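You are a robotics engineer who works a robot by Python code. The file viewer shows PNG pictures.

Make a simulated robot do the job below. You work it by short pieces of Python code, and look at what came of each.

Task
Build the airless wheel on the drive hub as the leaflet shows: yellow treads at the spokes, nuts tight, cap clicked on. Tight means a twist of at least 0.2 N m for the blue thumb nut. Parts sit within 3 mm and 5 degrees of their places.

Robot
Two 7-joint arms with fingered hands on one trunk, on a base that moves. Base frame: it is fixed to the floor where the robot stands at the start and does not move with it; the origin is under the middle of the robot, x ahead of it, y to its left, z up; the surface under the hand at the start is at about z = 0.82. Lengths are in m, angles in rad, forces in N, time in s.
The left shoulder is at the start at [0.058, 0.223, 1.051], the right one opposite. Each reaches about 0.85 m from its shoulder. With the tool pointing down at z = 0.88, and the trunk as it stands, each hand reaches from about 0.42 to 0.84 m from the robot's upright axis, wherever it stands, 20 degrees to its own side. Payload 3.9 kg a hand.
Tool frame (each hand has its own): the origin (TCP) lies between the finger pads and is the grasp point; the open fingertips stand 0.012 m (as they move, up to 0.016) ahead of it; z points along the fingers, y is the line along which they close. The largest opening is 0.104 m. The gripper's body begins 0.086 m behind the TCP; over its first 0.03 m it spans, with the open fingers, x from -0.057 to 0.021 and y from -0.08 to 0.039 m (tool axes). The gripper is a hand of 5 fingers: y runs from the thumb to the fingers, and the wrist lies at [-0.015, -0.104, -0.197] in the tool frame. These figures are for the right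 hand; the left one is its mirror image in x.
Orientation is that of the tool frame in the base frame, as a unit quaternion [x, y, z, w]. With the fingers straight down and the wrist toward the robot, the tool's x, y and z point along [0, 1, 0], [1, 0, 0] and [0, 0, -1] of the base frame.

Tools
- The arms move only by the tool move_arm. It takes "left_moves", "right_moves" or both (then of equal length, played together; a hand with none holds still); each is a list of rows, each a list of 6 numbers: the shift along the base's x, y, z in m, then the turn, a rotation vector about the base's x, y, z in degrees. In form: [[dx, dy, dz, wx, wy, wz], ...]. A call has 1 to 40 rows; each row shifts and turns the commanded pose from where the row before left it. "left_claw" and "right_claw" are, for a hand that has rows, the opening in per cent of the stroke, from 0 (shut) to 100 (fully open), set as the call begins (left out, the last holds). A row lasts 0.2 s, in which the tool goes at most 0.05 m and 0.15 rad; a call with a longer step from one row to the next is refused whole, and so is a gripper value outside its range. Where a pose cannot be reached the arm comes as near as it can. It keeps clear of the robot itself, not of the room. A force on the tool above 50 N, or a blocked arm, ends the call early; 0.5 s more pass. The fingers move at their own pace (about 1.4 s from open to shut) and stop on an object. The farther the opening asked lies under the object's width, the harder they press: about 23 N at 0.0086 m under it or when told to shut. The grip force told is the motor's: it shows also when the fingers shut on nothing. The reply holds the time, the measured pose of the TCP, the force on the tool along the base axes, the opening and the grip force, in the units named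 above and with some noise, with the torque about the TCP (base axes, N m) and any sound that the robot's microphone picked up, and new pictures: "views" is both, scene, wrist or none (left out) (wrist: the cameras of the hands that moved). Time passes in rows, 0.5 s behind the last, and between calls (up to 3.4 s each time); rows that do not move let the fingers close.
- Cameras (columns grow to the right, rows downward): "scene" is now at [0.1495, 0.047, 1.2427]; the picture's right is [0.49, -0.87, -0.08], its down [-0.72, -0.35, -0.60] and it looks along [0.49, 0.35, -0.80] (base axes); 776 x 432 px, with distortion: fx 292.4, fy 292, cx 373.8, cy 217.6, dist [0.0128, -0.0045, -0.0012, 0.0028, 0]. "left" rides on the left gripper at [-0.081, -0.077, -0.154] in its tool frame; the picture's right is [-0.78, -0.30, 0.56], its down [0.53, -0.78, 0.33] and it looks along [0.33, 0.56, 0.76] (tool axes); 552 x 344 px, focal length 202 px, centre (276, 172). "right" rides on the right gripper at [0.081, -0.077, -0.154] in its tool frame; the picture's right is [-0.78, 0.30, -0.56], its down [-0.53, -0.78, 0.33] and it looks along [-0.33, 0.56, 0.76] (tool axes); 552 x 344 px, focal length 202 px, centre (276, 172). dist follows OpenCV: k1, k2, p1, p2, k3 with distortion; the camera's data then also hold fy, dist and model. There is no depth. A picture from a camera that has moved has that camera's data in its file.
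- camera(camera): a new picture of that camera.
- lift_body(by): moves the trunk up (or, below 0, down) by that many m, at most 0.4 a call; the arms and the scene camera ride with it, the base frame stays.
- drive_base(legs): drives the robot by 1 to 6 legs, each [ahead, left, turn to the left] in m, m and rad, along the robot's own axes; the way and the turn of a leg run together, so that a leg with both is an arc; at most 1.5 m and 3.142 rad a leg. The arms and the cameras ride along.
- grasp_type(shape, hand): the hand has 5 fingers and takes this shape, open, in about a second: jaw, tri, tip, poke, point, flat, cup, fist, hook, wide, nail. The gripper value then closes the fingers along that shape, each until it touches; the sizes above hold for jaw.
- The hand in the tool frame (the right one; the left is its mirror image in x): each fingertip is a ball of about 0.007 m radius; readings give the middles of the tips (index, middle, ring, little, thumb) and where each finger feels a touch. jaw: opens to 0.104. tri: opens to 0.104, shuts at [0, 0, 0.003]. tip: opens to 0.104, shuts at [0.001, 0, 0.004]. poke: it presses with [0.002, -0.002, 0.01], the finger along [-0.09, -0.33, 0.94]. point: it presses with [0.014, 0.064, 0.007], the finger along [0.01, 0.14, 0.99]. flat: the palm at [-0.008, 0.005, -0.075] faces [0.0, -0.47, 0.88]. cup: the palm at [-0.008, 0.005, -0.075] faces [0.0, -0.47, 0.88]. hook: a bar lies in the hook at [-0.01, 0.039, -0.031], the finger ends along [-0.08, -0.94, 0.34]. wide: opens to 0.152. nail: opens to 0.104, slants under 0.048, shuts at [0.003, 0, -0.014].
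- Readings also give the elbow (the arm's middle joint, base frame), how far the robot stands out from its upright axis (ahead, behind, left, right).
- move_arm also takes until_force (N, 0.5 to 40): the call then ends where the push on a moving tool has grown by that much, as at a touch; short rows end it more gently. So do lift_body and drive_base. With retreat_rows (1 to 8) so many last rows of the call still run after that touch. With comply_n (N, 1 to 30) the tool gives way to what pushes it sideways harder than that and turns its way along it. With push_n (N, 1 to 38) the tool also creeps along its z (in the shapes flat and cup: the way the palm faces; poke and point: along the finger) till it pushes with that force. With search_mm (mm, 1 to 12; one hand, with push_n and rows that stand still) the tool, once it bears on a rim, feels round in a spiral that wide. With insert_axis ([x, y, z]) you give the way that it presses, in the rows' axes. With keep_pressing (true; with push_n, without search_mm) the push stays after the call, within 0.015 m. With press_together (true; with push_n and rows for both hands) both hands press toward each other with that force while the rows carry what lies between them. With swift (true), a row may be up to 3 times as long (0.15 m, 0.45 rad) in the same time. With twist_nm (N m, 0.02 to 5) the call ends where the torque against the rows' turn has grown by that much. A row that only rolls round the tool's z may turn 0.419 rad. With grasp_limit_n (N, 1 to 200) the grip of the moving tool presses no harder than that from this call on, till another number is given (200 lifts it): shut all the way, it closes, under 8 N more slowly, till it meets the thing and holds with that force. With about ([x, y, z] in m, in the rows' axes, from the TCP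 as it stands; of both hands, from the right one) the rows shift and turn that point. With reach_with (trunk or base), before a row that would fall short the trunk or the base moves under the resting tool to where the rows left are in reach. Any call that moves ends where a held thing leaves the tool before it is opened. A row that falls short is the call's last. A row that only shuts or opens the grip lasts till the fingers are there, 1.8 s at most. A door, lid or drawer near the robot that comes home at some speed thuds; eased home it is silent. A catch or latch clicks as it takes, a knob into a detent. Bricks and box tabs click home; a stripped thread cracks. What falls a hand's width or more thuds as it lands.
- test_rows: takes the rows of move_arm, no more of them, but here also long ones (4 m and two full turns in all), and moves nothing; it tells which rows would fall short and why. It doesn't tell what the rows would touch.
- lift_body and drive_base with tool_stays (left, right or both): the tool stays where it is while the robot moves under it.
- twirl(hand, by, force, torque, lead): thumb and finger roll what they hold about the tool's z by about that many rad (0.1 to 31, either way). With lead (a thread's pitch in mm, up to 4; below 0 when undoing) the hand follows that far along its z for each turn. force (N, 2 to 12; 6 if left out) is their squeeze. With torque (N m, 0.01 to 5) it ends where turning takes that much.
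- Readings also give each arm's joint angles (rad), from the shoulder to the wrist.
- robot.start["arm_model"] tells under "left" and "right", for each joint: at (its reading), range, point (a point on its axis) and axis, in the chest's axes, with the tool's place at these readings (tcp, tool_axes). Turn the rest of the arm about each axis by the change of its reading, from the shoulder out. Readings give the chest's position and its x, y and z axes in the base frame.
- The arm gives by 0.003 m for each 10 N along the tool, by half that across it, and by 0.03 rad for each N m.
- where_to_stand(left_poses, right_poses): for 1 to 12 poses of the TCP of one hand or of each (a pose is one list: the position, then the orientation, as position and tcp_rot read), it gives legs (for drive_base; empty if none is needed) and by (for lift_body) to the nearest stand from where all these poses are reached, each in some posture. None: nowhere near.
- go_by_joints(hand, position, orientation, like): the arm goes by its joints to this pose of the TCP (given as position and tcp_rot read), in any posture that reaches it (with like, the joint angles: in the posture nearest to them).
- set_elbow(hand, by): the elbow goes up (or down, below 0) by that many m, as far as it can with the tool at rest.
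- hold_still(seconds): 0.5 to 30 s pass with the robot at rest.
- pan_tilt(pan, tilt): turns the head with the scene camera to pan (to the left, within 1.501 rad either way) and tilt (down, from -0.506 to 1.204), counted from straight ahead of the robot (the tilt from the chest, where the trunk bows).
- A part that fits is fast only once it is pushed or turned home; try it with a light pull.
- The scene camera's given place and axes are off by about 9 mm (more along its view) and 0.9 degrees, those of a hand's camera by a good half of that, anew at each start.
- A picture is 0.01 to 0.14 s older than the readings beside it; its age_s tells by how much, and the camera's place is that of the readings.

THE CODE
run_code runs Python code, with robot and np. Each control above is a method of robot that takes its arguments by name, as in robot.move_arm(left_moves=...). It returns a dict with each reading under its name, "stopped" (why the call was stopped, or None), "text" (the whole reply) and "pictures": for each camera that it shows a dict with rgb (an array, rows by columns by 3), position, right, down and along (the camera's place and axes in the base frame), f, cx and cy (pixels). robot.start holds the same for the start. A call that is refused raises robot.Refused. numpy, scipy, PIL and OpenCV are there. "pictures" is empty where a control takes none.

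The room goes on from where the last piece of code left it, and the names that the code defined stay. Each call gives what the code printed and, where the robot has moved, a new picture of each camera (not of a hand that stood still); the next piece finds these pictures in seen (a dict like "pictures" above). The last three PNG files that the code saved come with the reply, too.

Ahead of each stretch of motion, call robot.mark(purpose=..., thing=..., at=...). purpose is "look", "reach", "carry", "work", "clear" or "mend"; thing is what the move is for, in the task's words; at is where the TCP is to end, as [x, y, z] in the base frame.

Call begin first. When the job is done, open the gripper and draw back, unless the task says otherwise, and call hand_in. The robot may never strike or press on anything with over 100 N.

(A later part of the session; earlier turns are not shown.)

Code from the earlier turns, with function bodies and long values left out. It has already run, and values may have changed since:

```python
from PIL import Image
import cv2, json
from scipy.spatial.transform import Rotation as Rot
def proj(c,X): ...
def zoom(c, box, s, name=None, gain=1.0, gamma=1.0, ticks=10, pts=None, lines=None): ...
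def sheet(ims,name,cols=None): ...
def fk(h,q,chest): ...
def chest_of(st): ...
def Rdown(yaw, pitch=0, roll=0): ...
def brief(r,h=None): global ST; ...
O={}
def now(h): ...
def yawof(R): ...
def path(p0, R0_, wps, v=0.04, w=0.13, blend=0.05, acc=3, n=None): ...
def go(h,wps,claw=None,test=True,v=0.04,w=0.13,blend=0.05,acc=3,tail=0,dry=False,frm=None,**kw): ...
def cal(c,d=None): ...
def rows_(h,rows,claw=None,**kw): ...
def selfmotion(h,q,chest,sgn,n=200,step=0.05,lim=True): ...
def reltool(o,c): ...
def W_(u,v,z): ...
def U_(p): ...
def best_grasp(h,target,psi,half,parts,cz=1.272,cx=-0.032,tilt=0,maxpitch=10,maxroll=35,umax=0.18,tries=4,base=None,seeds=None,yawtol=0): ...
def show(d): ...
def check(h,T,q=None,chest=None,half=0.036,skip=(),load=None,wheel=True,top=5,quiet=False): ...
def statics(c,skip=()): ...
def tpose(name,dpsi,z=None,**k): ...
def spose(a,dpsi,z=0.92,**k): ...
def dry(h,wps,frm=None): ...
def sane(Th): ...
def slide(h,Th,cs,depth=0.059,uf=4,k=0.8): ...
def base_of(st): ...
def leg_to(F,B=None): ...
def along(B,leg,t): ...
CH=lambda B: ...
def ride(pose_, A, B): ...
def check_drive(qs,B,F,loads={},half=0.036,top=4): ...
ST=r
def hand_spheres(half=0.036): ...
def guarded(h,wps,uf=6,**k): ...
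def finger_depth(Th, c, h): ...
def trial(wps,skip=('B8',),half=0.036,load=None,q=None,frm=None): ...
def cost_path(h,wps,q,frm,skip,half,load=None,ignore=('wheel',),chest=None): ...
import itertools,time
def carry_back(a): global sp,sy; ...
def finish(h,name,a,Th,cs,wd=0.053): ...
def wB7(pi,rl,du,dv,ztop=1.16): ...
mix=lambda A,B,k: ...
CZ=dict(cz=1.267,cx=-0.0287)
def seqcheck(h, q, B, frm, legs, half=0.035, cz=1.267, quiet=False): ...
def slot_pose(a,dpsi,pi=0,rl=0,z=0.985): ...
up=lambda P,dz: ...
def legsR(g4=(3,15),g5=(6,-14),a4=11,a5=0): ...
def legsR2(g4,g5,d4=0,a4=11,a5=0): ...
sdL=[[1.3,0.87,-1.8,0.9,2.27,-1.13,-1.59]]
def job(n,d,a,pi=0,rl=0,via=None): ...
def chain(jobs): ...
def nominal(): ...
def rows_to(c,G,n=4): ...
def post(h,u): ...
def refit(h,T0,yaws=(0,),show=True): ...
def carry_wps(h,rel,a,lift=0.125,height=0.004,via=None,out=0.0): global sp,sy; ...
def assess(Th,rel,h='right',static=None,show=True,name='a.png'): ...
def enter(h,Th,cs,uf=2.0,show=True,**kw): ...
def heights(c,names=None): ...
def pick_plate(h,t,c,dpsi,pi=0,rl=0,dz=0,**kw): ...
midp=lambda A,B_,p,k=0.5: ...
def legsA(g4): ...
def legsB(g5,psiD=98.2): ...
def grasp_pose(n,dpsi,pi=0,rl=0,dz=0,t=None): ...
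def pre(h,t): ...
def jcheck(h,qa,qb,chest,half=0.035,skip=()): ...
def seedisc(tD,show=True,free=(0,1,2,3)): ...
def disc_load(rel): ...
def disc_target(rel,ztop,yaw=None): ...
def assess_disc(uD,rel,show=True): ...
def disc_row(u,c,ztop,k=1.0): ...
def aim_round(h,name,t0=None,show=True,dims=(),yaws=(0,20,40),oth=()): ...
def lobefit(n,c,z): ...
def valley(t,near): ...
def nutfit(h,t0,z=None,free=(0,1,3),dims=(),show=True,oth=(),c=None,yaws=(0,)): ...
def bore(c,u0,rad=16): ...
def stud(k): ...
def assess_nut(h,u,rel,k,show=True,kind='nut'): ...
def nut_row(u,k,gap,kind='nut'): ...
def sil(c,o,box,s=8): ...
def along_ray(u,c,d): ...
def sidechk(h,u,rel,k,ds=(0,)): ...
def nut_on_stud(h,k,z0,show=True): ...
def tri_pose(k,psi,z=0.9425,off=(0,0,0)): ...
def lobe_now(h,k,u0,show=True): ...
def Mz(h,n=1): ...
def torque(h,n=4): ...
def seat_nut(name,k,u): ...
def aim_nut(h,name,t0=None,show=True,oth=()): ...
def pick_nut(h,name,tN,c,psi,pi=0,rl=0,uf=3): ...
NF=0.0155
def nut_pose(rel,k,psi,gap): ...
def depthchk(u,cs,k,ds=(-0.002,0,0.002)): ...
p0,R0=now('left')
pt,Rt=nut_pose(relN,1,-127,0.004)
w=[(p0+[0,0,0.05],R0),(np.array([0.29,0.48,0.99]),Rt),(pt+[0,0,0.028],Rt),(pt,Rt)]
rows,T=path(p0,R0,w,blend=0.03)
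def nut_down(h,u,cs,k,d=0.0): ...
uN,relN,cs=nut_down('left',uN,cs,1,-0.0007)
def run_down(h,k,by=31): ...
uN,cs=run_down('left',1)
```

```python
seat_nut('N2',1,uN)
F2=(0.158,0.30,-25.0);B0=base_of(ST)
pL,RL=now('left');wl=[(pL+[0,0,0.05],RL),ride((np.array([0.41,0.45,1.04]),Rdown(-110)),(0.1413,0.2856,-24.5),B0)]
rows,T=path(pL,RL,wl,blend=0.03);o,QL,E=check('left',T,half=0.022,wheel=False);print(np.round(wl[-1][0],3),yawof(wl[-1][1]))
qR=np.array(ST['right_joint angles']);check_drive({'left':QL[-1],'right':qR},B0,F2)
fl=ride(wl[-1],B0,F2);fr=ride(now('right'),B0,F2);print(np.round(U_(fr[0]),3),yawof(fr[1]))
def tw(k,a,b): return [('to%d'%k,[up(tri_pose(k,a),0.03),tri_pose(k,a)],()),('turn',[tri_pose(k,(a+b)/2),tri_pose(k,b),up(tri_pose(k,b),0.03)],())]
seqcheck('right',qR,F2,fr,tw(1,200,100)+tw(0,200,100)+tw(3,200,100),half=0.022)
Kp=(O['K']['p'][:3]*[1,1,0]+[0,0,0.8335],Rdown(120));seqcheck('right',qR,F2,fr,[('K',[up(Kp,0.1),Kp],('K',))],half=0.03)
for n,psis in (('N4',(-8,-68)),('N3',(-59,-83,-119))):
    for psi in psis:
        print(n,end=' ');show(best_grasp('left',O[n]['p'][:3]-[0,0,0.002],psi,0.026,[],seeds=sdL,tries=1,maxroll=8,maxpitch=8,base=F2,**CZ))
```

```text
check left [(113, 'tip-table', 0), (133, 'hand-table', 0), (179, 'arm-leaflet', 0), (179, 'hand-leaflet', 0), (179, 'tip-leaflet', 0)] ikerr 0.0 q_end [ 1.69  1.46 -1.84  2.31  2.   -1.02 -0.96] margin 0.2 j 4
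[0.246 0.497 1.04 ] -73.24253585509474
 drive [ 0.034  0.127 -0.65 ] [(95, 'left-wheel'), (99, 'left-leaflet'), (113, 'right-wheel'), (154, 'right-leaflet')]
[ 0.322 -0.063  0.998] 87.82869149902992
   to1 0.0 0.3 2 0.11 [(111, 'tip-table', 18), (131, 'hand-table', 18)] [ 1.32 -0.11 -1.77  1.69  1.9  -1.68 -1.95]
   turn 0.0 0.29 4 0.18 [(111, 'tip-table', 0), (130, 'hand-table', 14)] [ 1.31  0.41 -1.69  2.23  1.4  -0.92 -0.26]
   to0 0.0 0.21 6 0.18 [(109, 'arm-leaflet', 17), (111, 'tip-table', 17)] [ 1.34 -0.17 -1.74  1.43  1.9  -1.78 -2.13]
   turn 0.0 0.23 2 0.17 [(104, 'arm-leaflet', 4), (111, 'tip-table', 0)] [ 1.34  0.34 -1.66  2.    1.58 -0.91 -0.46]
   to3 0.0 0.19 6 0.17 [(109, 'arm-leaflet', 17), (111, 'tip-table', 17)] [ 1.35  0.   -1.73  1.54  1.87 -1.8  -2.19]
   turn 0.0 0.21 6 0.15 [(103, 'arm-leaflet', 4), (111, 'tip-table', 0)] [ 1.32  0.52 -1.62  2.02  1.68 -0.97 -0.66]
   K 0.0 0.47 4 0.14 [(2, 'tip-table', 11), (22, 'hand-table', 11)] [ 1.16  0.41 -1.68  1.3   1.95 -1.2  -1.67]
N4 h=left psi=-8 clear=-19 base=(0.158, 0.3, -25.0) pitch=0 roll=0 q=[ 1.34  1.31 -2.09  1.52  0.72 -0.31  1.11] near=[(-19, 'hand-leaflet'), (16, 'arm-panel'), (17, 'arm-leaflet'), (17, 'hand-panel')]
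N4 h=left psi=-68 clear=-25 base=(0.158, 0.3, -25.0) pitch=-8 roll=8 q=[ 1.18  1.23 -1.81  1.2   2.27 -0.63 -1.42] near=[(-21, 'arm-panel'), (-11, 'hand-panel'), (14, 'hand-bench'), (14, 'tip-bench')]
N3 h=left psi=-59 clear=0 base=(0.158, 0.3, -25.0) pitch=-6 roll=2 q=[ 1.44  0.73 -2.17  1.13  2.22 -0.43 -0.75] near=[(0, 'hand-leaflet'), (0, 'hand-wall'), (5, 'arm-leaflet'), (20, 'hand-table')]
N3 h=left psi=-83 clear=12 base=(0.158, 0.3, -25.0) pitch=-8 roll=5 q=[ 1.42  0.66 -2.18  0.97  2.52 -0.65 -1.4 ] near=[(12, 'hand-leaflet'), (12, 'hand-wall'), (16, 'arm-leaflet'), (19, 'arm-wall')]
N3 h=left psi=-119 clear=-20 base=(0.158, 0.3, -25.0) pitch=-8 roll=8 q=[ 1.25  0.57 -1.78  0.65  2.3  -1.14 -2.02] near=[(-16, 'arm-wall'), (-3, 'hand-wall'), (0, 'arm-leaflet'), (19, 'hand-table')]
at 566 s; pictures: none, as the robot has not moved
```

```python
tg=O['N4']['p'][:3]-[0,0,0.002];sd2=[[1.34,1.31,-2.09,1.52,1.2,-0.31,0.6]]
for base in (F2,tuple(B0),None):
    for psi in (-25,-50,-80,-110):
        for mt in (6,20):
            print(base and np.round(base,2),psi,mt,end=' ');show(best_grasp('left',tg,psi,0.026,[],seeds=sd2 if psi>-40 else sdL,tries=1,maxroll=mt,maxpitch=mt,base=base,yawtol=15,umax=0.165,**CZ))
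```

```text
[  0.16   0.3  -25.  ] -25 6 h=left psi=-34 clear=-13 base=(0.158, 0.3, -25.0) pitch=6 roll=6 q=[ 1.    1.36 -1.72  1.43  2.11 -0.12 -0.78] near=[(-13, 'hand-leaflet'), (-9, 'arm-panel'), (-6, 'hand-panel'), (17, 'hand-table')]
[  0.16   0.3  -25.  ] -25 20 h=left psi=-40 clear=6 base=(0.158, 0.3, -25.0) pitch=20 roll=14 q=[ 1.05  1.36 -1.97  1.45  1.41  0.36 -0.16] near=[(6, 'hand-leaflet'), (6, 'hand-panel'), (7, 'hand-table'), (10, 'hand-bench')]
[  0.16   0.3  -25.  ] -50 6 h=left psi=-44 clear=-15 base=(0.158, 0.3, -25.0) pitch=-6 roll=6 q=[ 1.31  1.27 -2.01  1.34  2.03 -0.38 -0.76] near=[(-15, 'hand-leaflet'), (-11, 'arm-panel'), (5, 'hand-panel'), (20, 'hand-bench')]
[  0.16   0.3  -25.  ] -50 20 h=left psi=-65 clear=6 base=(0.158, 0.3, -25.0) pitch=-13 roll=20 q=[ 1.34  1.27 -2.03  1.43  1.75 -0.37 -0.96] near=[(6, 'hand-leaflet'), (10, 'arm-panel'), (14, 'hand-table'), (18, 'hand-bench')]
[  0.16   0.3  -25.  ] -80 6 h=left psi=-65 clear=-32 base=(0.158, 0.3, -25.0) pitch=-6 roll=6 q=[ 1.16  1.23 -1.79  1.18  2.33 -0.64 -1.42] near=[(-28, 'arm-panel'), (-16, 'hand-panel'), (13, 'hand-bench'), (14, 'tip-bench')]
[  0.16   0.3  -25.  ] -80 20 h=left psi=-77 clear=18 base=(0.158, 0.3, -25.0) pitch=-20 roll=20 q=[ 1.59  1.17 -2.37  1.4   1.95 -0.39 -1.24] near=[(9, 'hand-table'), (18, 'hand-leaflet'), (19, 'hand-bench'), (19, 'tip-bench')]
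[  0.16   0.3  -25.  ] -110 6 h=left psi=-116 clear=-28 base=(0.158, 0.3, -25.0) pitch=-6 roll=-1 q=[ 1.15  0.83 -1.76  0.45  2.35 -1.45 -2.28] near=[(-28, 'hand-panel'), (-24, 'arm-panel'), (-19, 'arm-wall'), (-4, 'hand-wall')]
[  0.16   0.3  -25.  ] -110 20 h=left psi=-111 clear=11 base=(0.158, 0.3, -25.0) pitch=-20 roll=0 q=[ 1.52  0.92 -2.41  0.95  2.52 -0.97 -2.05] near=[(10, 'hand-table'), (11, 'hand-panel'), (15, 'arm-panel'), (15, 'arm-wall')]
[ 0.11  0.18 12.26] -25 6 None
[ 0.11  0.18 12.26] -25 20 h=left psi=-15 clear=-54 base=(0.111, 0.179, 12.0) pitch=20 roll=20 q=[ 1.01  0.33 -1.23  0.45  2.15 -0.2  -1.41] near=[(-54, 'hand-leaflet'), (-15, 'arm-leaflet'), (6, 'hand-table'), (21, 'tip-leaflet')]
[ 0.11  0.18 12.26] -50 6 None
[ 0.11  0.18 12.26] -50 20 None
[ 0.11  0.18 12.26] -80 6 None
[ 0.11  0.18 12.26] -80 20 None
[ 0.11  0.18 12.26] -110 6 None
[ 0.11  0.18 12.26] -110 20 None
None -25 6 h=left psi=-34 clear=-13 base=(0.008, 0.403, -27.0) pitch=6 roll=6 q=[ 1.09  0.86 -1.61  0.7   2.28 -0.41 -0.95] near=[(-13, 'hand-leaflet'), (-9, 'arm-panel'), (-5, 'hand-panel'), (17, 'hand-table')]
None -25 20 h=left psi=-40 clear=6 base=(0.131, 0.323, -7.0) pitch=20 roll=14 q=[ 0.82  0.85 -1.25  1.1   2.31 -0.25 -1.45] near=[(6, 'hand-leaflet'), (6, 'hand-panel'), (7, 'hand-table'), (10, 'hand-bench')]
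None -50 6 h=left psi=-44 clear=-15 base=(0.003, 0.434, -31.0) pitch=-6 roll=6 q=[ 1.2   0.74 -1.84  0.45  2.39 -0.67 -1.03] near=[(-15, 'hand-leaflet'), (-11, 'arm-panel'), (5, 'hand-panel'), (20, 'hand-bench')]
None -50 20 h=left psi=-65 clear=6 base=(0.026, 0.309, -26.0) pitch=-13 roll=20 q=[ 1.17  0.88 -1.76  0.58  2.31 -0.69 -1.6 ] near=[(6, 'hand-leaflet'), (10, 'arm-panel'), (14, 'hand-table'), (18, 'hand-bench')]
None -80 6 h=left psi=-65 clear=-32 base=(0.058, 0.327, -27.0) pitch=-6 roll=6 q=[ 1.13  0.86 -1.71  0.45  2.51 -0.94 -1.63] near=[(-27, 'arm-panel'), (-16, 'hand-panel'), (13, 'hand-bench'), (14, 'tip-bench')]
None -80 20 h=left psi=-77 clear=18 base=(0.03, 0.408, -30.0) pitch=-20 roll=20 q=[ 1.25  0.86 -1.84  0.77  2.04 -0.68 -1.4 ] near=[(9, 'hand-table'), (18, 'hand-leaflet'), (19, 'hand-bench'), (19, 'tip-bench')]
None -110 6 h=left psi=-116 clear=-26 base=(0.16, 0.309, -26.0) pitch=-6 roll=-2 q=[ 1.17  0.85 -1.79  0.51  2.37 -1.43 -2.24] near=[(-26, 'hand-panel'), (-22, 'arm-panel'), (-22, 'arm-wall'), (-7, 'hand-wall')]
None -110 20 h=left psi=-111 clear=11 base=(0.105, 0.338, -25.0) pitch=-20 roll=0 q=[ 1.25  0.71 -1.89  0.45  2.25 -1.25 -2.07] near=[(10, 'hand-table'), (11, 'hand-panel'), (15, 'arm-panel'), (15, 'arm-wall')]
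at 566 s; pictures: none, as the robot has not moved
```

```python
t0=time.time()
for base in (F2,None):
    for psi in (30,10,-10,-30,-50,-70,-90,-130,-160,-180):
        print(base,psi,end=' ');show(best_grasp('left',tg,psi,0.024,[],seeds=(sd2+[[1.3,1.3,-2.0,1.5,-1.8,0.4,-2.2]]) if psi>-40 else sdL,tries=2 if psi>-40 else 1,maxroll=35,maxpitch=8,base=base,yawtol=10,umax=0.165,**CZ))
print(time.time()-t0)
```

```text
(0.158, 0.3, -25.0) 30 None
(0.158, 0.3, -25.0) 10 h=left psi=0 clear=14 base=(0.158, 0.3, -25.0) pitch=-8 roll=-2 q=[ 1.48  1.24 -2.22  1.45 -2.03  0.42 -2.2 ] near=[(17, 'hand-panel'), (18, 'arm-leaflet'), (18, 'arm-panel'), (18, 'hand-bench')]
(0.158, 0.3, -25.0) -10 h=left psi=-1 clear=15 base=(0.158, 0.3, -25.0) pitch=-8 roll=-2 q=[ 1.36  1.27 -2.05  1.45  1.11 -0.46  0.87] near=[(17, 'hand-leaflet'), (18, 'hand-panel'), (19, 'arm-leaflet'), (19, 'arm-panel')]
(0.158, 0.3, -25.0) -30 h=left psi=-40 clear=-5 base=(0.158, 0.3, -25.0) pitch=8 roll=11 q=[ 0.75  1.37 -1.44  1.45  2.18 -0.1  -1.02] near=[(-5, 'hand-leaflet'), (-1, 'arm-panel'), (-1, 'hand-panel'), (16, 'hand-table')]
(0.158, 0.3, -25.0) -50 h=left psi=-54 clear=13 base=(0.158, 0.3, -25.0) pitch=8 roll=25 q=[ 1.16  1.37 -2.01  1.49  1.37  0.16 -0.43] near=[(12, 'hand-bench'), (13, 'hand-leaflet'), (14, 'hand-panel'), (14, 'hand-table')]
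(0.158, 0.3, -25.0) -70 h=left psi=-60 clear=9 base=(0.158, 0.3, -25.0) pitch=0 roll=28 q=[ 1.19  1.36 -1.99  1.51  1.7   0.01 -0.91] near=[(9, 'hand-leaflet'), (13, 'arm-panel'), (15, 'hand-bench'), (17, 'hand-panel')]
(0.158, 0.3, -25.0) -90 h=left psi=-100 clear=-30 base=(0.158, 0.3, -25.0) pitch=-8 roll=-7 q=[ 1.15  0.83 -1.76  0.45  2.37 -1.4  -1.99] near=[(-26, 'arm-panel'), (-19, 'arm-wall'), (-7, 'hand-panel'), (-5, 'hand-wall')]
(0.158, 0.3, -25.0) -130 h=left psi=-120 clear=-37 base=(0.158, 0.3, -25.0) pitch=-8 roll=8 q=[ 1.07  1.   -1.53  0.74  2.2  -1.31 -2.33] near=[(-37, 'hand-panel'), (-33, 'arm-panel'), (5, 'arm-wall'), (19, 'hand-bench')]
(0.158, 0.3, -25.0) -160 h=left psi=-150 clear=-48 base=(0.158, 0.3, -25.0) pitch=-8 roll=7 q=[ 1.06  0.81 -1.34  0.47  1.84 -1.62 -2.8 ] near=[(-48, 'hand-panel'), (-25, 'arm-wall'), (-6, 'hand-wall'), (-2, 'arm-panel')]
(0.158, 0.3, -25.0) -180 h=left psi=-190 clear=-3 base=(0.158, 0.3, -25.0) pitch=-8 roll=-31 q=[ 1.37  0.53 -2.45  0.71  1.94 -1.47 -2.67] near=[(1, 'arm-leaflet'), (1, 'arm-wall'), (1, 'hand-leaflet'), (15, 'hand-wall')]
None 30 h=left psi=20 clear=3 base=(0.05, 0.367, -30.0) pitch=-8 roll=-8 q=[ 1.31  1.05 -2.    1.08 -1.86  0.53 -1.98] near=[(3, 'hand-panel'), (7, 'arm-leaflet'), (8, 'hand-bench'), (19, 'hand-table')]
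None 10 h=left psi=0 clear=14 base=(0.165, 0.307, -21.0) pitch=-8 roll=-2 q=[ 1.34  1.17 -2.01  1.43  1.1  -0.5   0.89] near=[(17, 'hand-panel'), (18, 'arm-leaflet'), (18, 'arm-panel'), (18, 'hand-bench')]
None -10 h=left psi=-2 clear=15 base=(0.007, 0.428, -30.0) pitch=-8 roll=-1 q=[ 1.27  0.79 -1.94  0.68  1.76 -0.55  0.32] near=[(14, 'hand-leaflet'), (18, 'arm-leaflet'), (18, 'hand-panel'), (19, 'arm-panel')]
None -30 h=left psi=-40 clear=-5 base=(0.077, 0.336, -18.0) pitch=8 roll=11 q=[ 1.07  0.93 -1.6   0.97  2.24 -0.32 -1.1 ] near=[(-5, 'hand-leaflet'), (-1, 'arm-panel'), (-1, 'hand-panel'), (16, 'hand-table')]
None -50 h=left psi=-54 clear=13 base=(0.011, 0.373, -19.0) pitch=8 roll=25 q=[ 1.07  0.71 -1.55  0.61  2.56 -0.4  -1.76] near=[(12, 'hand-bench'), (13, 'hand-leaflet'), (14, 'hand-panel'), (14, 'hand-table')]
None -70 h=left psi=-60 clear=11 base=(-0.025, 0.419, -26.0) pitch=7 roll=28 q=[ 1.05  0.7  -1.52  0.45  2.69 -0.46 -1.96] near=[(10, 'hand-bench'), (11, 'hand-leaflet'), (11, 'hand-panel'), (14, 'hand-table')]
None -90 h=left psi=-100 clear=-28 base=(0.165, 0.307, -24.0) pitch=-8 roll=-9 q=[ 1.17  0.8  -1.81  0.45  2.39 -1.41 -1.96] near=[(-24, 'arm-panel'), (-24, 'arm-wall'), (-10, 'hand-wall'), (-6, 'hand-panel')]
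None -130 h=left psi=-120 clear=-25 base=(0.155, 0.311, -24.0) pitch=-8 roll=-2 q=[ 1.19  0.78 -1.83  0.45  2.34 -1.45 -2.31] near=[(-25, 'hand-panel'), (-21, 'arm-wall'), (-13, 'arm-panel'), (-5, 'hand-wall')]
None -160 h=left psi=-168 clear=-38 base=(0.165, 0.307, -30.0) pitch=-8 roll=2 q=[ 1.18  0.94 -1.77  0.71  2.   -1.54 -2.88] near=[(-38, 'hand-panel'), (-34, 'arm-wall'), (-14, 'hand-wall'), (18, 'hand-leaflet')]
None -180 h=left psi=-190 clear=0 base=(0.159, 0.161, -34.0) pitch=-8 roll=-35 q=[ 1.31  1.04 -2.29  0.91  1.65 -1.38 -2.68] near=[(0, 'hand-leaflet'), (4, 'arm-leaflet'), (4, 'arm-wall'), (16, 'hand-table')]
32.64056587219238
at 566 s; pictures: none, as the robot has not moved
```

```python
robot.mark(purpose='reach',thing='blue thumb nut',at=[float(x) for x in O['N4']['p'][:3]])
r=go('left',wl,claw=0.036,blend=0.03)
r=robot.drive_base(legs=[leg_to(F2)]);brief(r);print(base_of(ST))
r=robot.pan_tilt(pan=0.30,tilt=0.95);brief(r)
```

```text
t 569.8 stopped None base [0.0835, 0.1963, 0.361] chest [0.0565, 0.1834, 1.2723]
left p [0.2448, 0.4979, 1.0367] F [0.3, -0.1, 0.1] M [0.01, -0.02, 0.0] w 0.036 gf 0.1 q [1.642, 1.454, -1.799, 2.309, 1.99, -1.023, -0.96]
   left joints allow a turn about the tool's z of : [3.142, -0.524]
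  at [0.2452 0.4981 1.0385] err mm [-0.4  1.  -1.5] rot err [ 0.08 -0.01 -0.24] rows 11
t 571.8 stopped None base [0.1112, 0.3177, -0.288] chest [0.0867, 0.33, 1.274]
left p [0.4256, 0.4684, 1.0375] F [0.4, 0.4, 0.2] M [-0.01, 0.02, 0.0] w 0.036 gf 0.1 q [1.642, 1.454, -1.799, 2.309, 1.99, -1.023, -0.958]
right p [0.3303, -0.0112, 0.9986] F [0.3, 0.2, 0.1] M [-0.01, 0.03, -0.02] w 0.0363 gf 0.1 q [1.353, 1.335, -1.588, 2.037, 2.054, -1.145, -1.311]
[  0.1589   0.3023 -24.7357]
t 573.1 stopped None base [0.1111, 0.3176, -0.29] chest [0.0839, 0.329, 1.2745]
left p [0.4238, 0.4663, 1.0368] F [-0.5, 1.0, 0.1] M [0.0, -0.02, -0.01] w 0.036 gf 0.1 q [1.642, 1.454, -1.799, 2.309, 1.99, -1.023, -0.96]
right p [0.327, -0.0125, 0.9977] F [-0.4, 0.3, -0.4] M [0.02, 0.01, -0.03] w 0.0363 gf 0.1 q [1.353, 1.335, -1.588, 2.037, 2.054, -1.145, -1.311]
at 573 s; pictures: scene, right, left
```

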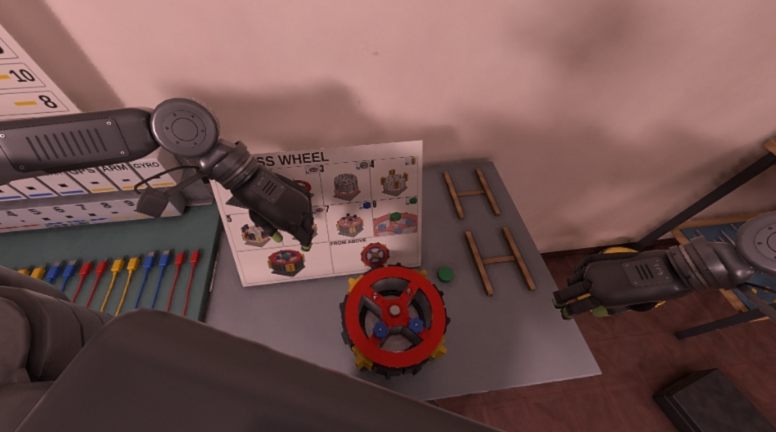

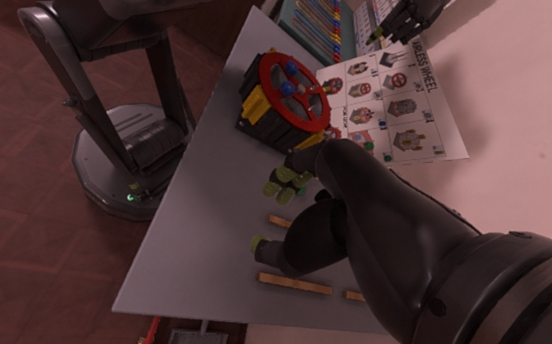

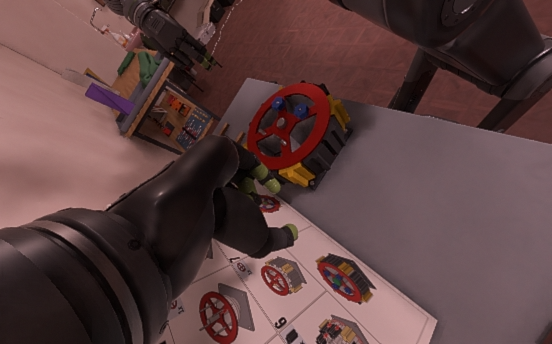

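```python
p0,R0=now('left');b=O['N3']['p'][:3]-[0,0,0.002];print(O['N3']['p'],U_(b));res=[]
def wN3(ps,pi,rl,du=0.0):
    Rg=Rdown(ps,pi,rl);off=W_(du,0,0)
    return [(np.array([0.50,0.47,1.15]),Rdown(-100,0,0)),(np.array([0.63,0.47,1.16]),Rg),(np.array([b[0],b[1],1.10])-W_(0.008,0,0),Rg),(np.array([b[0],b[1],0.93])+off,Rg),(np.array([b[0],b[1],0.865]),Rg),(b,Rg)]
for ps,pi,rl in itertools.product((-76,-84,-92),(-8,-4),(2,5,8)):
    o,Q,E,T=cost_path('left',wN3(ps,pi,rl),None,(p0,R0),('N3',),0.026,ignore=('wheel','tip-table'));res.append((o[0][0],(ps,pi,rl),o[:4],round(E.max()*1000,1),np.round(Q[-1],2)))
for x in sorted(res,key=lambda x:-x[0])[:6]:print(x[1:])
```

```text
[0.73   0.45   0.8355 0.5411 0.     0.    ] [0.7867 0.3413 0.8335]
((-92, -8, 2), [(-6, 'arm-leaflet', 19), (-2, 'arm-wall', 19), (7, 'hand-wall', 19), (19, 'hand-table', 19)], np.float64(0.0), array([ 1.2 ,  0.61, -1.67,  0.74,  2.15, -0.97, -1.47]))
((-84, -8, 2), [(-7, 'arm-leaflet', 19), (8, 'arm-wall', 19), (8, 'hand-wall', 19), (14, 'hand-leaflet', 16)], np.float64(0.0), array([ 1.2 ,  0.66, -1.68,  0.84,  2.11, -0.87, -1.29]))
((-92, -8, 5), [(-7, 'arm-leaflet', 19), (8, 'arm-wall', 19), (15, 'hand-leaflet', 16), (17, 'hand-wall', 19)], np.float64(0.0), array([ 1.2 ,  0.66, -1.67,  0.84,  2.12, -0.9 , -1.45]))
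((-76, -8, 2), [(-8, 'arm-leaflet', 19), (4, 'hand-wall', 19), (5, 'hand-leaflet', 16), (19, 'arm-wall', 19)], np.float64(0.0), array([ 1.2 ,  0.7 , -1.7 ,  0.92,  2.04, -0.78, -1.09]))
((-84, -8, 5), [(-8, 'arm-leaflet', 19), (5, 'hand-leaflet', 16), (13, 'hand-wall', 19), (19, 'arm-wall', 19)], np.float64(0.0), array([ 1.2 ,  0.69, -1.69,  0.92,  2.06, -0.8 , -1.26]))
((-76, -8, 5), [(-9, 'arm-leaflet', 19), (-4, 'hand-leaflet', 16), (9, 'hand-wall', 19), (19, 'hand-table', 19)], np.float64(0.0), array([ 1.21,  0.72, -1.71,  0.99,  1.98, -0.71, -1.05]))
at 573 s; pictures: none, as the robot has not moved
```

```python
ch=chest_of(ST);q0=np.array(ST['left_joint angles']);SM=selfmotion('left',q0,ch,+1,n=60)
ez=np.array([fk('left',q,ch)[2][3][2] for q in SM]);print(np.round(ez[::4]-ez[0],3))
for rise in (0.05,0.08,0.11,0.14):
    i=np.argmin(abs(ez-ez[0]-rise));res=[]
    for ps,pi,rl in itertools.product((-80,-86,-92),(-8,),(2,3.5,5,6.5)):
        o,Q,E,T=cost_path('left',wN3(ps,pi,rl),SM[i],(p0,R0),('N3',),0.026,ignore=('wheel','tip-table'));res.append((o[0][0]+0.1*o[1][0],(ps,pi,rl),o[:4],round(E.max()*1000,1),np.round(Q[-1],2)))
    print(rise,round(ez[i]-ez[0],3),np.round(SM[i],2))
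    for x in sorted(res,key=lambda x:-x[0])[:2]:print('   ',x[1:])
```

```text
[0.    0.005 0.011 0.018 0.026 0.037]
0.05 0.04 [ 2.34  1.38 -2.56  2.31  2.08 -0.9  -1.04]
    ((-92, -8, 6.5), [(12, 'hand-leaflet', 16), (13, 'arm-wall', 19), (15, 'arm-leaflet', 19), (19, 'hand-table', 19)], np.float64(0.0), array([ 1.38,  0.62, -2.14,  0.88,  2.56, -0.74, -1.61]))
    ((-86, -8, 3.5), [(11, 'arm-wall', 19), (12, 'hand-leaflet', 16), (12, 'hand-wall', 19), (16, 'arm-leaflet', 19)], np.float64(0.0), array([ 1.38,  0.61, -2.15,  0.86,  2.57, -0.74, -1.49]))
0.08 0.04 [ 2.34  1.38 -2.56  2.31  2.08 -0.9  -1.04]
    ((-92, -8, 6.5), [(12, 'hand-leaflet', 16), (13, 'arm-wall', 19), (15, 'arm-leaflet', 19), (19, 'hand-table', 19)], np.float64(0.0), array([ 1.38,  0.62, -2.14,  0.88,  2.56, -0.74, -1.61]))
    ((-86, -8, 3.5), [(11, 'arm-wall', 19), (12, 'hand-leaflet', 16), (12, 'hand-wall', 19), (16, 'arm-leaflet', 19)], np.float64(0.0), array([ 1.38,  0.61, -2.15,  0.86,  2.57, -0.74, -1.49]))
0.11 0.04 [ 2.34  1.38 -2.56  2.31  2.08 -0.9  -1.04]
    ((-92, -8, 6.5), [(12, 'hand-leaflet', 16), (13, 'arm-wall', 19), (15, 'arm-leaflet', 19), (19, 'hand-table', 19)], np.float64(0.0), array([ 1.38,  0.62, -2.14,  0.88,  2.56, -0.74, -1.61]))
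    ((-86, -8, 3.5), [(11, 'arm-wall', 19), (12, 'hand-leaflet', 16), (12, 'hand-wall', 19), (16, 'arm-leaflet', 19)], np.float64(0.0), array([ 1.38,  0.61, -2.15,  0.86,  2.57, -0.74, -1.49]))
0.14 0.04 [ 2.34  1.38 -2.56  2.31  2.08 -0.9  -1.04]
    ((-92, -8, 6.5), [(12, 'hand-leaflet', 16), (13, 'arm-wall', 19), (15, 'arm-leaflet', 19), (19, 'hand-table', 19)], np.float64(0.0), array([ 1.38,  0.62, -2.14,  0.88,  2.56, -0.74, -1.61]))
    ((-86, -8, 3.5), [(11, 'arm-wall', 19), (12, 'hand-leaflet', 16), (12, 'hand-wall', 19), (16, 'arm-leaflet', 19)], np.float64(0.0), array([ 1.38,  0.61, -2.15,  0.86,  2.57, -0.74, -1.49]))
at 573 s; pictures: none, as the robot has not moved
```

```python
Rg=Rdown(-89,-8,5);w1=wN3(-89,-8,5)[:3]+[(np.array([b[0],b[1],0.98]),Rg)]
o,Q,E,T=cost_path('left',w1,None,(p0,R0),('N3',),0.026);print(o[:5],np.round(Q[-1],2))
SM=selfmotion('left',Q[-1],ch,+1,n=60);ez=np.array([fk('left',q,ch)[2][3][2] for q in SM]);print(np.round(ez[::2]-ez[0],3),ez[0])
for i in range(0,len(SM),4):
    o,Q2,E,T=cost_path('left',[(np.array([b[0],b[1],0.865]),Rg),(b,Rg)],SM[i],w1[-1],('N3',),0.026,ignore=('tip-table',));print(round(ez[i]-ez[0],3),np.round(SM[i],2),o[:4],np.round(Q2[-1],2))
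```

```text
[(12, 'arm-wall', 15), (16, 'hand-wall', 15), (50, 'hand-leaflet', 15), (50, 'tip-wall', 15), (57, 'tip-leaflet', 7)] [ 1.49  0.83 -1.71  1.17  2.02 -1.02 -1.12]
[0.    0.008 0.015 0.023 0.03  0.038 0.045 0.052 0.058 0.065 0.071 0.077 0.083 0.089] 1.253318295646466
0.0 [ 1.49  0.83 -1.71  1.17  2.02 -1.02 -1.12] [(-7, 'arm-leaflet', 6), (11, 'hand-leaflet', 3), (12, 'arm-wall', 6), (16, 'hand-wall', 1)] [ 1.2   0.67 -1.68  0.87  2.1  -0.86 -1.38]
0.015 [ 1.56  0.82 -1.86  1.17  2.12 -0.97 -1.15] [(-1, 'arm-leaflet', 6), (11, 'hand-leaflet', 3), (12, 'arm-wall', 0), (16, 'hand-wall', 0)] [ 1.25  0.67 -1.8   0.87  2.21 -0.83 -1.42]
0.03 [ 1.64  0.8  -1.99  1.17  2.23 -0.92 -1.19] [(5, 'arm-leaflet', 6), (11, 'hand-leaflet', 3), (12, 'arm-wall', 0), (16, 'hand-wall', 0)] [ 1.29  0.65 -1.92  0.87  2.32 -0.79 -1.45]
0.045 [ 1.71  0.78 -2.13  1.17  2.34 -0.88 -1.24] [(11, 'arm-leaflet', 6), (11, 'hand-leaflet', 3), (12, 'arm-wall', 0), (16, 'hand-wall', 0)] [ 1.34  0.64 -2.03  0.87  2.44 -0.77 -1.5 ]
0.058 [ 1.77  0.75 -2.26  1.17  2.46 -0.84 -1.3 ] [(11, 'hand-leaflet', 3), (12, 'arm-wall', 0), (15, 'arm-leaflet', 6), (16, 'hand-wall', 0)] [ 1.38  0.62 -2.14  0.87  2.55 -0.74 -1.54]
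0.071 [ 1.82  0.71 -2.38  1.17  2.58 -0.81 -1.36] [(11, 'hand-leaflet', 3), (12, 'arm-wall', 0), (16, 'hand-wall', 0), (19, 'hand-table', 6)] [ 1.42  0.6  -2.24  0.87  2.67 -0.72 -1.59]
0.083 [ 1.86  0.67 -2.49  1.17  2.72 -0.78 -1.43] [(11, 'hand-leaflet', 3), (12, 'arm-wall', 0), (16, 'hand-wall', 0), (19, 'hand-table', 6)] [ 1.45  0.58 -2.35  0.87  2.8  -0.71 -1.65]
at 573 s; pictures: none, as the robot has not moved
```

```python
w1[-1]=(w1[-1][0]-W_(0.003,0,0),Rg)
robot.mark(purpose='reach',thing='blue thumb nut',at=[float(x) for x in b])
r=go('left',w1,blend=0.04,v=0.035);print(r['left_elbow'])
r=robot.set_elbow(hand='left',by=0.06);brief(r,'left');print(r['left_elbow'])
tN,rel,c=aim_nut('left','N3')
b=tN['p'][:3]-[0,0,0.002];print(U_(b))
o,Q,E,T=cost_path('left',[(np.array([b[0],b[1],0.865]),Rg),(b,Rg)],None,now('left'),('N3',),0.026,ignore=('tip-table',));print(o[:5],np.round(Q[-1],2))
```

```text
t 577.6 stopped None base [0.1111, 0.3175, -0.29] chest [0.0856, 0.3278, 1.2745]
left p [0.7267, 0.4508, 0.9783] F [-0.3, -0.1, -0.5] M [0.01, 0.02, -0.05] w 0.036 gf 0.0 q [1.48, 0.846, -1.698, 1.197, 1.998, -1.023, -1.101]
   left joints allow a turn about the tool's z of : [1.047, -4.014]
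  at [0.7268 0.4495 0.9786] err mm [-0.2 -0.1 -1.4] rot err [0.08 0.14 0.04] rows 17
[0.4762, 0.687, 1.2512]
t 578.9 stopped None base [0.1111, 0.3175, -0.29] chest [0.0851, 0.3288, 1.2731]
left p [0.7274, 0.4501, 0.9788] F [0.4, 0.4, -0.4] M [0.01, 0.0, -0.02] w 0.036 gf 0.0 q [1.775, 0.759, -2.253, 1.199, 2.436, -0.834, -1.278]
[0.4829, 0.6683, 1.3117]
   in tool [-11.   21.8 141.8] axis in tool (deg) [ 4.8 -8. ] lobe-hand 58.8 score 0.17 {}
   N3 [0.7286 0.4486 0.8355] lobe yaw 29.9
[0.7851 0.3401 0.8335]
[(10, 'hand-leaflet', 3), (14, 'arm-wall', 6), (15, 'arm-leaflet', 6), (17, 'hand-wall', 6), (19, 'hand-table', 6)] [ 1.39  0.63 -2.13  0.89  2.53 -0.73 -1.53]
at 579 s; pictures: scene, left, a.png
```

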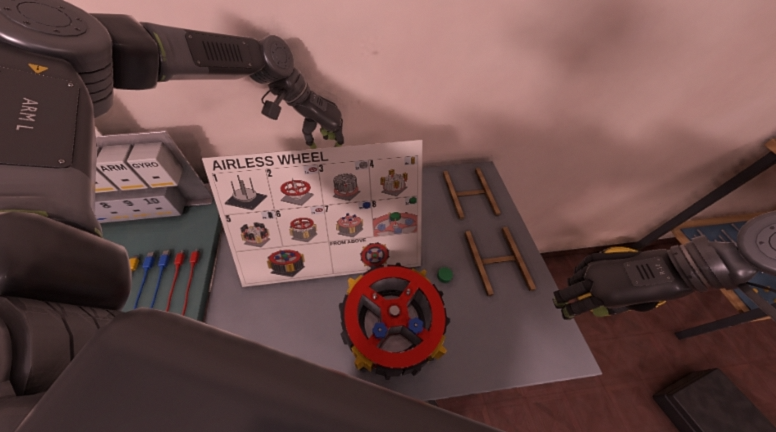

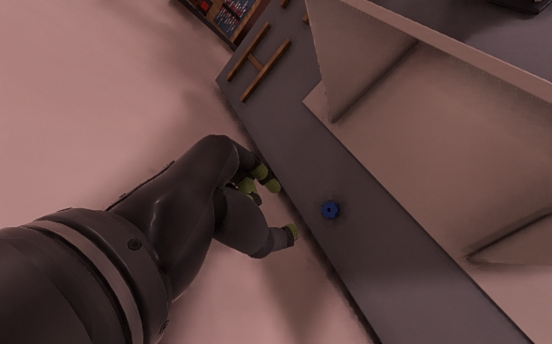

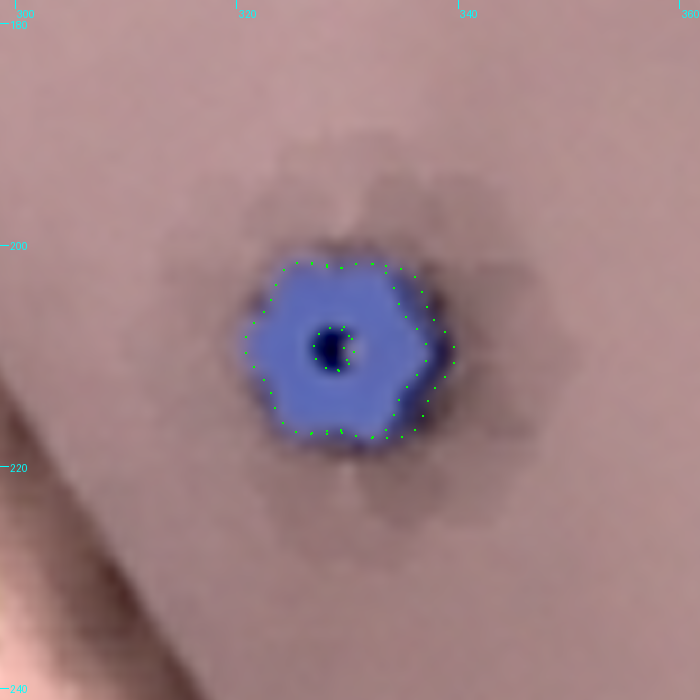

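```python
res=[];P0=now('left')
for ps,pi,rl,du in itertools.product((-78,-83,-88,-93),(-2,-4),(2,3.5,5,6.5),(0,0.004)):
    Rg=Rdown(ps,pi,rl);w=[(np.array([b[0],b[1],0.945])+W_(du,0,0),Rg),(np.array([b[0],b[1],0.90])+W_(du,0,0),Rg),(np.array([b[0],b[1],0.865]),Rg),(b,Rg)]
    o,Q,E,T=cost_path('left',w,None,P0,('N3',),0.026,ignore=('tip-table',));res.append((o[0][0]+0.1*o[1][0],(ps,pi,rl,du),o[:4],np.round(Q[-1],2)))
for x in sorted(res,key=lambda x:-x[0])[:8]:print(x[1:])
```

```text
((-88, -4, 5, 0), [(9, 'arm-leaflet', 6), (11, 'hand-leaflet', 3), (13, 'arm-wall', 6), (16, 'hand-wall', 6)], array([ 1.35,  0.66, -2.08,  0.89,  2.59, -0.73, -1.59]))
((-93, -4, 6.5, 0), [(9, 'arm-leaflet', 6), (11, 'arm-wall', 6), (15, 'hand-leaflet', 3), (19, 'hand-wall', 1)], array([ 1.34,  0.66, -2.06,  0.87,  2.59, -0.78, -1.69]))
((-83, -4, 2, 0), [(9, 'hand-wall', 6), (10, 'arm-leaflet', 6), (11, 'arm-wall', 6), (11, 'hand-leaflet', 3)], array([ 1.35,  0.65, -2.09,  0.87,  2.61, -0.74, -1.5 ]))
((-88, -4, 5, 0.004), [(9, 'arm-leaflet', 6), (10, 'arm-wall', 3), (12, 'hand-wall', 3), (15, 'hand-leaflet', 3)], array([ 1.35,  0.66, -2.08,  0.89,  2.59, -0.73, -1.59]))
((-88, -4, 6.5, 0.004), [(8, 'arm-leaflet', 6), (11, 'hand-leaflet', 6), (14, 'arm-wall', 1), (15, 'hand-wall', 3)], array([ 1.36,  0.68, -2.08,  0.93,  2.58, -0.69, -1.59]))
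((-88, -4, 3.5, 0), [(8, 'arm-wall', 6), (10, 'arm-leaflet', 6), (14, 'hand-leaflet', 3), (14, 'hand-wall', 6)], array([ 1.34,  0.64, -2.08,  0.85,  2.61, -0.78, -1.59]))
((-83, -4, 3.5, 0.004), [(8, 'hand-wall', 3), (9, 'arm-leaflet', 6), (11, 'hand-leaflet', 3), (12, 'arm-wall', 3)], array([ 1.36,  0.67, -2.1 ,  0.91,  2.59, -0.69, -1.5 ]))
((-88, -4, 6.5, 0), [(8, 'arm-leaflet', 6), (8, 'hand-leaflet', 3), (16, 'arm-wall', 0), (18, 'hand-wall', 1)], array([ 1.36,  0.68, -2.08,  0.93,  2.58, -0.69, -1.59]))
at 579 s; pictures: none, as the robot has not moved
```

```python
Rg=Rdown(-91,-4.5,6)
r=go('left',[(np.array([b[0],b[1],0.95]),Rg),(np.array([b[0],b[1],0.864]),Rg)],v=0.02,acc=1,until_force=3.5);print(r['left_elbow'])
tN,rel,c=aim_nut('left','N3',t0=tN);b=tN['p'][:3]-[0,0,0.002]
o,Q,E,T=cost_path('left',[(b,Rg)],None,now('left'),('N3',),0.026,ignore=('tip-table',));print(o[:5],np.round(Q[-1],2))
```

```text
t 584.0 stopped None base [0.1111, 0.3175, -0.29] chest [0.0869, 0.3282, 1.2772]
left p [0.7275, 0.4473, 0.8636] F [0.0, 0.1, -1.1] M [-0.01, 0.03, 0.02] w 0.036 gf 0.1 q [1.36, 0.719, -1.951, 0.972, 2.393, -0.789, -1.511]
   left joints allow a turn about the tool's z of : [0.698, -0.524]
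  at [0.7287 0.4476 0.8643] err mm [ 0.1 -1.   0.3] rot err [-0.06 -0.02 -0.22] rows 6
[0.4821, 0.6529, 1.2161]
   in tool [-2.9  2.  28.6] axis in tool (deg) [ 6.  -4.4] lobe-hand 1.4 score 0.19 {}
   N3 [0.7287 0.4479 0.8355] lobe yaw 30.2
[(3, 'arm-leaflet', 3), (12, 'arm-wall', 0), (17, 'hand-leaflet', 3), (19, 'hand-wall', 3), (21, 'hand-table', 3)] [ 1.28  0.68 -1.92  0.88  2.42 -0.78 -1.58]
at 584 s; pictures: scene, left, a.png
```

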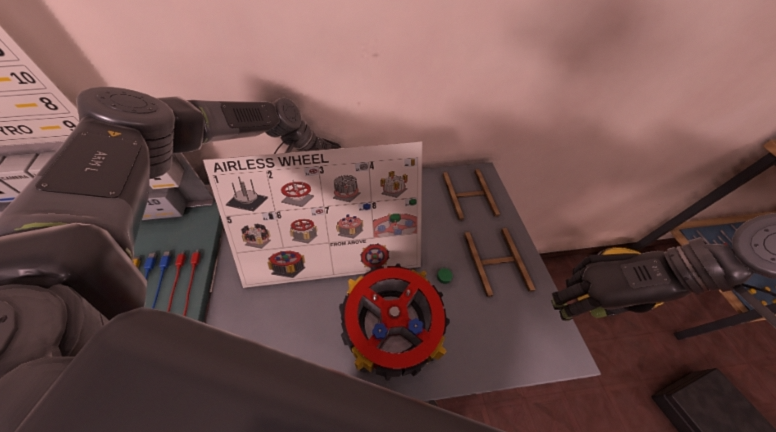

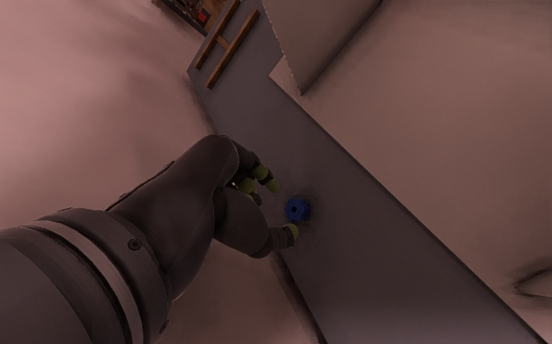

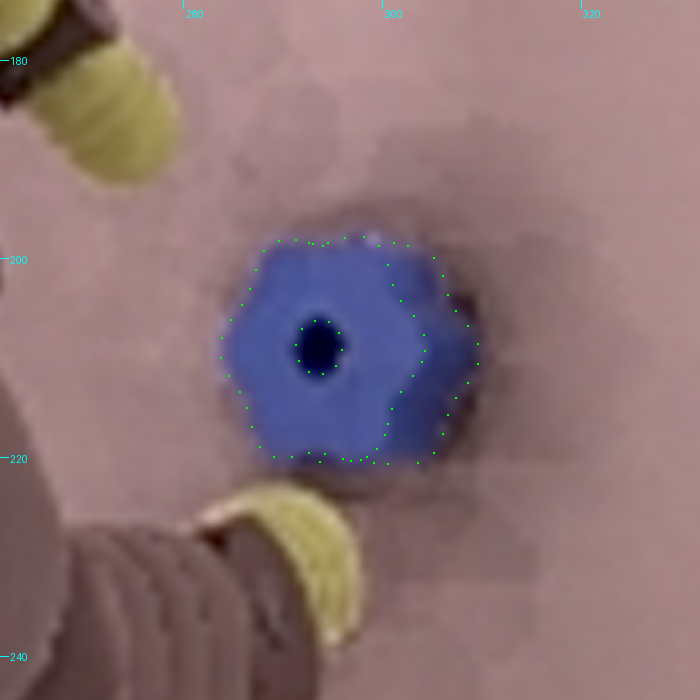

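```python
SM=selfmotion('left',np.array(ST['left_joint angles']),chest_of(ST),+1,n=60);ez=np.array([fk('left',q,chest_of(ST))[2][3][2] for q in SM]);i=np.argmin(abs(ez-ez[0]-0.04));print(np.round(SM[i],2),ez[i]-ez[0])
r=robot.set_elbow(hand='left',by=0.04);brief(r,'left');print(r['left_elbow'])
tN,rel,c=aim_nut('left','N3',t0=tN,show=False)
o,Q,E,T=cost_path('left',[(b,Rg)],None,now('left'),('N3',),0.026,ignore=('tip-table',));print(o[:5],np.round(Q[-1],2))
if o[0][0]>=9:
    t2=dict(tN);t2['p']=tN['p'].copy();t2['p'][2]+=0.0008
    R=Rg;G=(tN['p'][:3]+[0,0,-0.0045]-0.0035*R[:,2],R)
    r=rows_('left',rows_to(c,G,n=5),until_force=3)
    uN,relN,c=aim_nut('left','N3',t0=tN);print(r.get('left_touch'))
```

```text
[ 1.52  0.64 -2.34  0.97  2.83 -0.71 -1.71] 0.03308258441500511
t 585.3 stopped None base [0.1111, 0.3175, -0.29] chest [0.0853, 0.3284, 1.2749]
left p [0.7281, 0.4485, 0.8649] F [-0.3, -0.3, -0.4] M [-0.01, -0.02, 0.03] w 0.036 gf 0.1 q [1.536, 0.639, -2.367, 0.984, 2.847, -0.703, -1.717]
[0.4972, 0.6325, 1.2494]
   in tool [-2.5  2.2 29. ] axis in tool (deg) [ 6.  -4.4] lobe-hand 1.2 score 0.18 {}
   N3 [0.7291 0.4481 0.8355] lobe yaw 30.0
[(12, 'arm-wall', 3), (17, 'hand-leaflet', 3), (19, 'arm-leaflet', 3), (19, 'hand-wall', 3), (21, 'hand-table', 3)] [ 1.42  0.61 -2.3   0.88  2.84 -0.72 -1.76]
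t 587.4 stopped stopped in row 6 (left hand): the force on the tool changed by as much as was asked; the commanded pose now lies on the row's line, as far along as the tool got base [0.1111, 0.3175, -0.29] chest [0.0851, 0.3283, 1.275]
left p [0.7276, 0.4479, 0.8345] F [0.5, 0.4, 2.9] M [-0.06, -0.02, 0.03] w 0.0328 gf 0.1 q [1.401, 0.639, -2.201, 0.901, 2.714, -0.724, -1.696]
   left_touch : [[-0.0023, 0.0268, 0.0128], None, None, None, None]
   left joints allow a turn about the tool's z of : [0.524, -0.698]
   stopped in row 6 (left hand) : the force on the tool changed by as much as was asked; the commanded pose now lies on the row's line, as far along as the tool got
  at [0.7275 0.4456 0.8369] yaw -91.23 tilt [ 4.27 -6.03]
   in tool [ 1.  -0.3  1.6] axis in tool (deg) [ 5.9 -4.4] lobe-hand 59.8 score 0.2 {}
   N3 [0.7287 0.446  0.8355] lobe yaw 28.6
[[-0.0023, 0.0268, 0.0128], None, None, None, None]
at 587 s; pictures: scene, left, a.png
```

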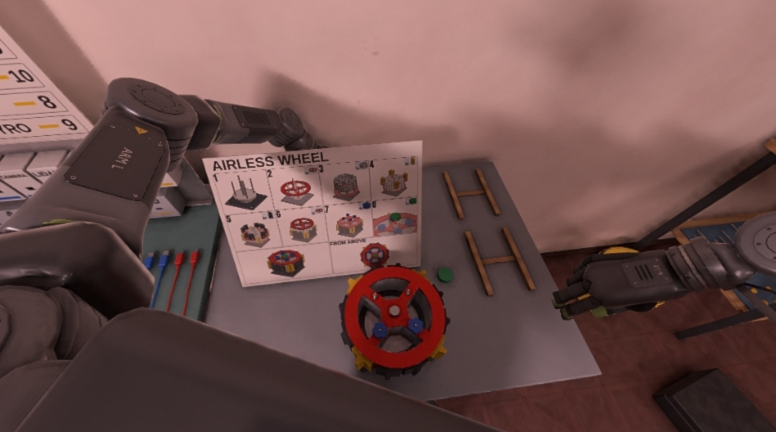

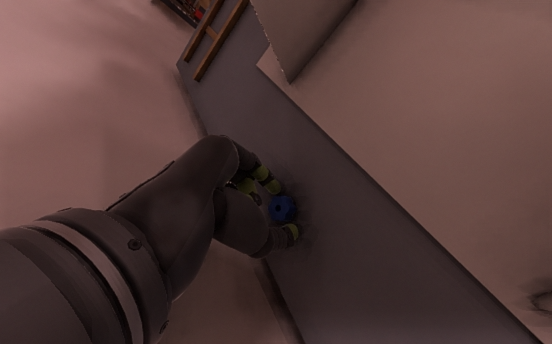

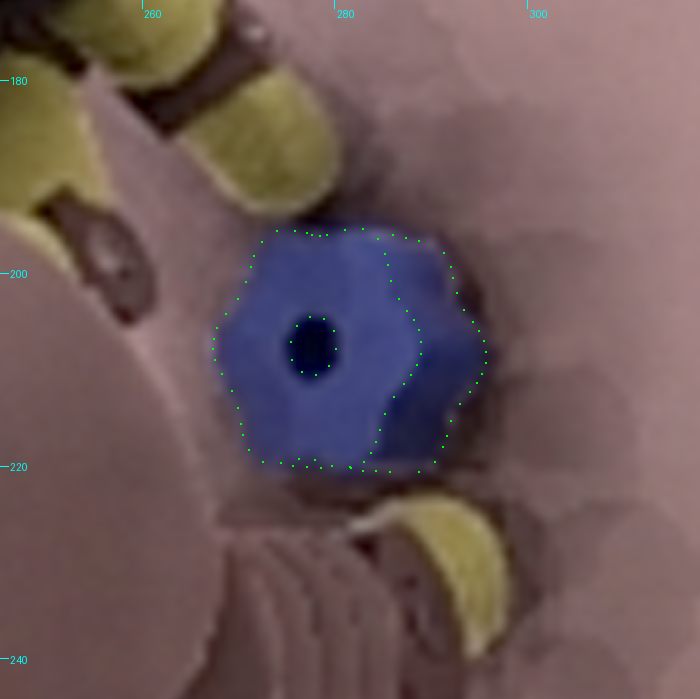

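```python
r=rows_('left',[[0]*6]*7,claw=0.012,grasp_limit_n=7);print(np.array(r['left_fingertips'])[[0,4]])
uN,relN,c=aim_nut('left','N3',t0=uN)
uN,relN,c=nutfit('left',uN,c=c,free=(0,1,3,4,5))
```

```text
t 589.5 stopped None base [0.1111, 0.3176, -0.29] chest [0.085, 0.3285, 1.275]
left p [0.7264, 0.4476, 0.834] F [-0.7, 0.9, 0.8] M [0.02, 0.02, -0.04] w 0.0177 gf 3.0 q [1.401, 0.639, -2.201, 0.899, 2.714, -0.726, -1.696]
   left_mean force : [-0.32, -0.01, 1.96]
   left_touch : [[-0.0005, 0.0145, 0.0079], None, None, None, [0.0023, -0.0143, 0.003]]
   right_mean force : [0.02, 0.1, 0.03]
   left joints allow a turn about the tool's z of : [0.524, -0.698]
  at [0.7274 0.446  0.8365] yaw -91.24 tilt [ 4.33 -6.01]
[[-0.0001  0.0171  0.005 ]
 [ 0.     -0.0197  0.0035]]
   in tool [ 1.9 -0.8  1.3] axis in tool (deg) [ 5.9 -4.5] lobe-hand 1.2 score 0.22 {}
   N3 [0.7294 0.4469 0.8355] lobe yaw 30.0
   in tool [ 1.9 -0.9  1.3] axis in tool (deg) [ 7.8 -3.4] lobe-hand 0.2 score 0.21 {}
at 590 s; pictures: scene, left, a.png
```

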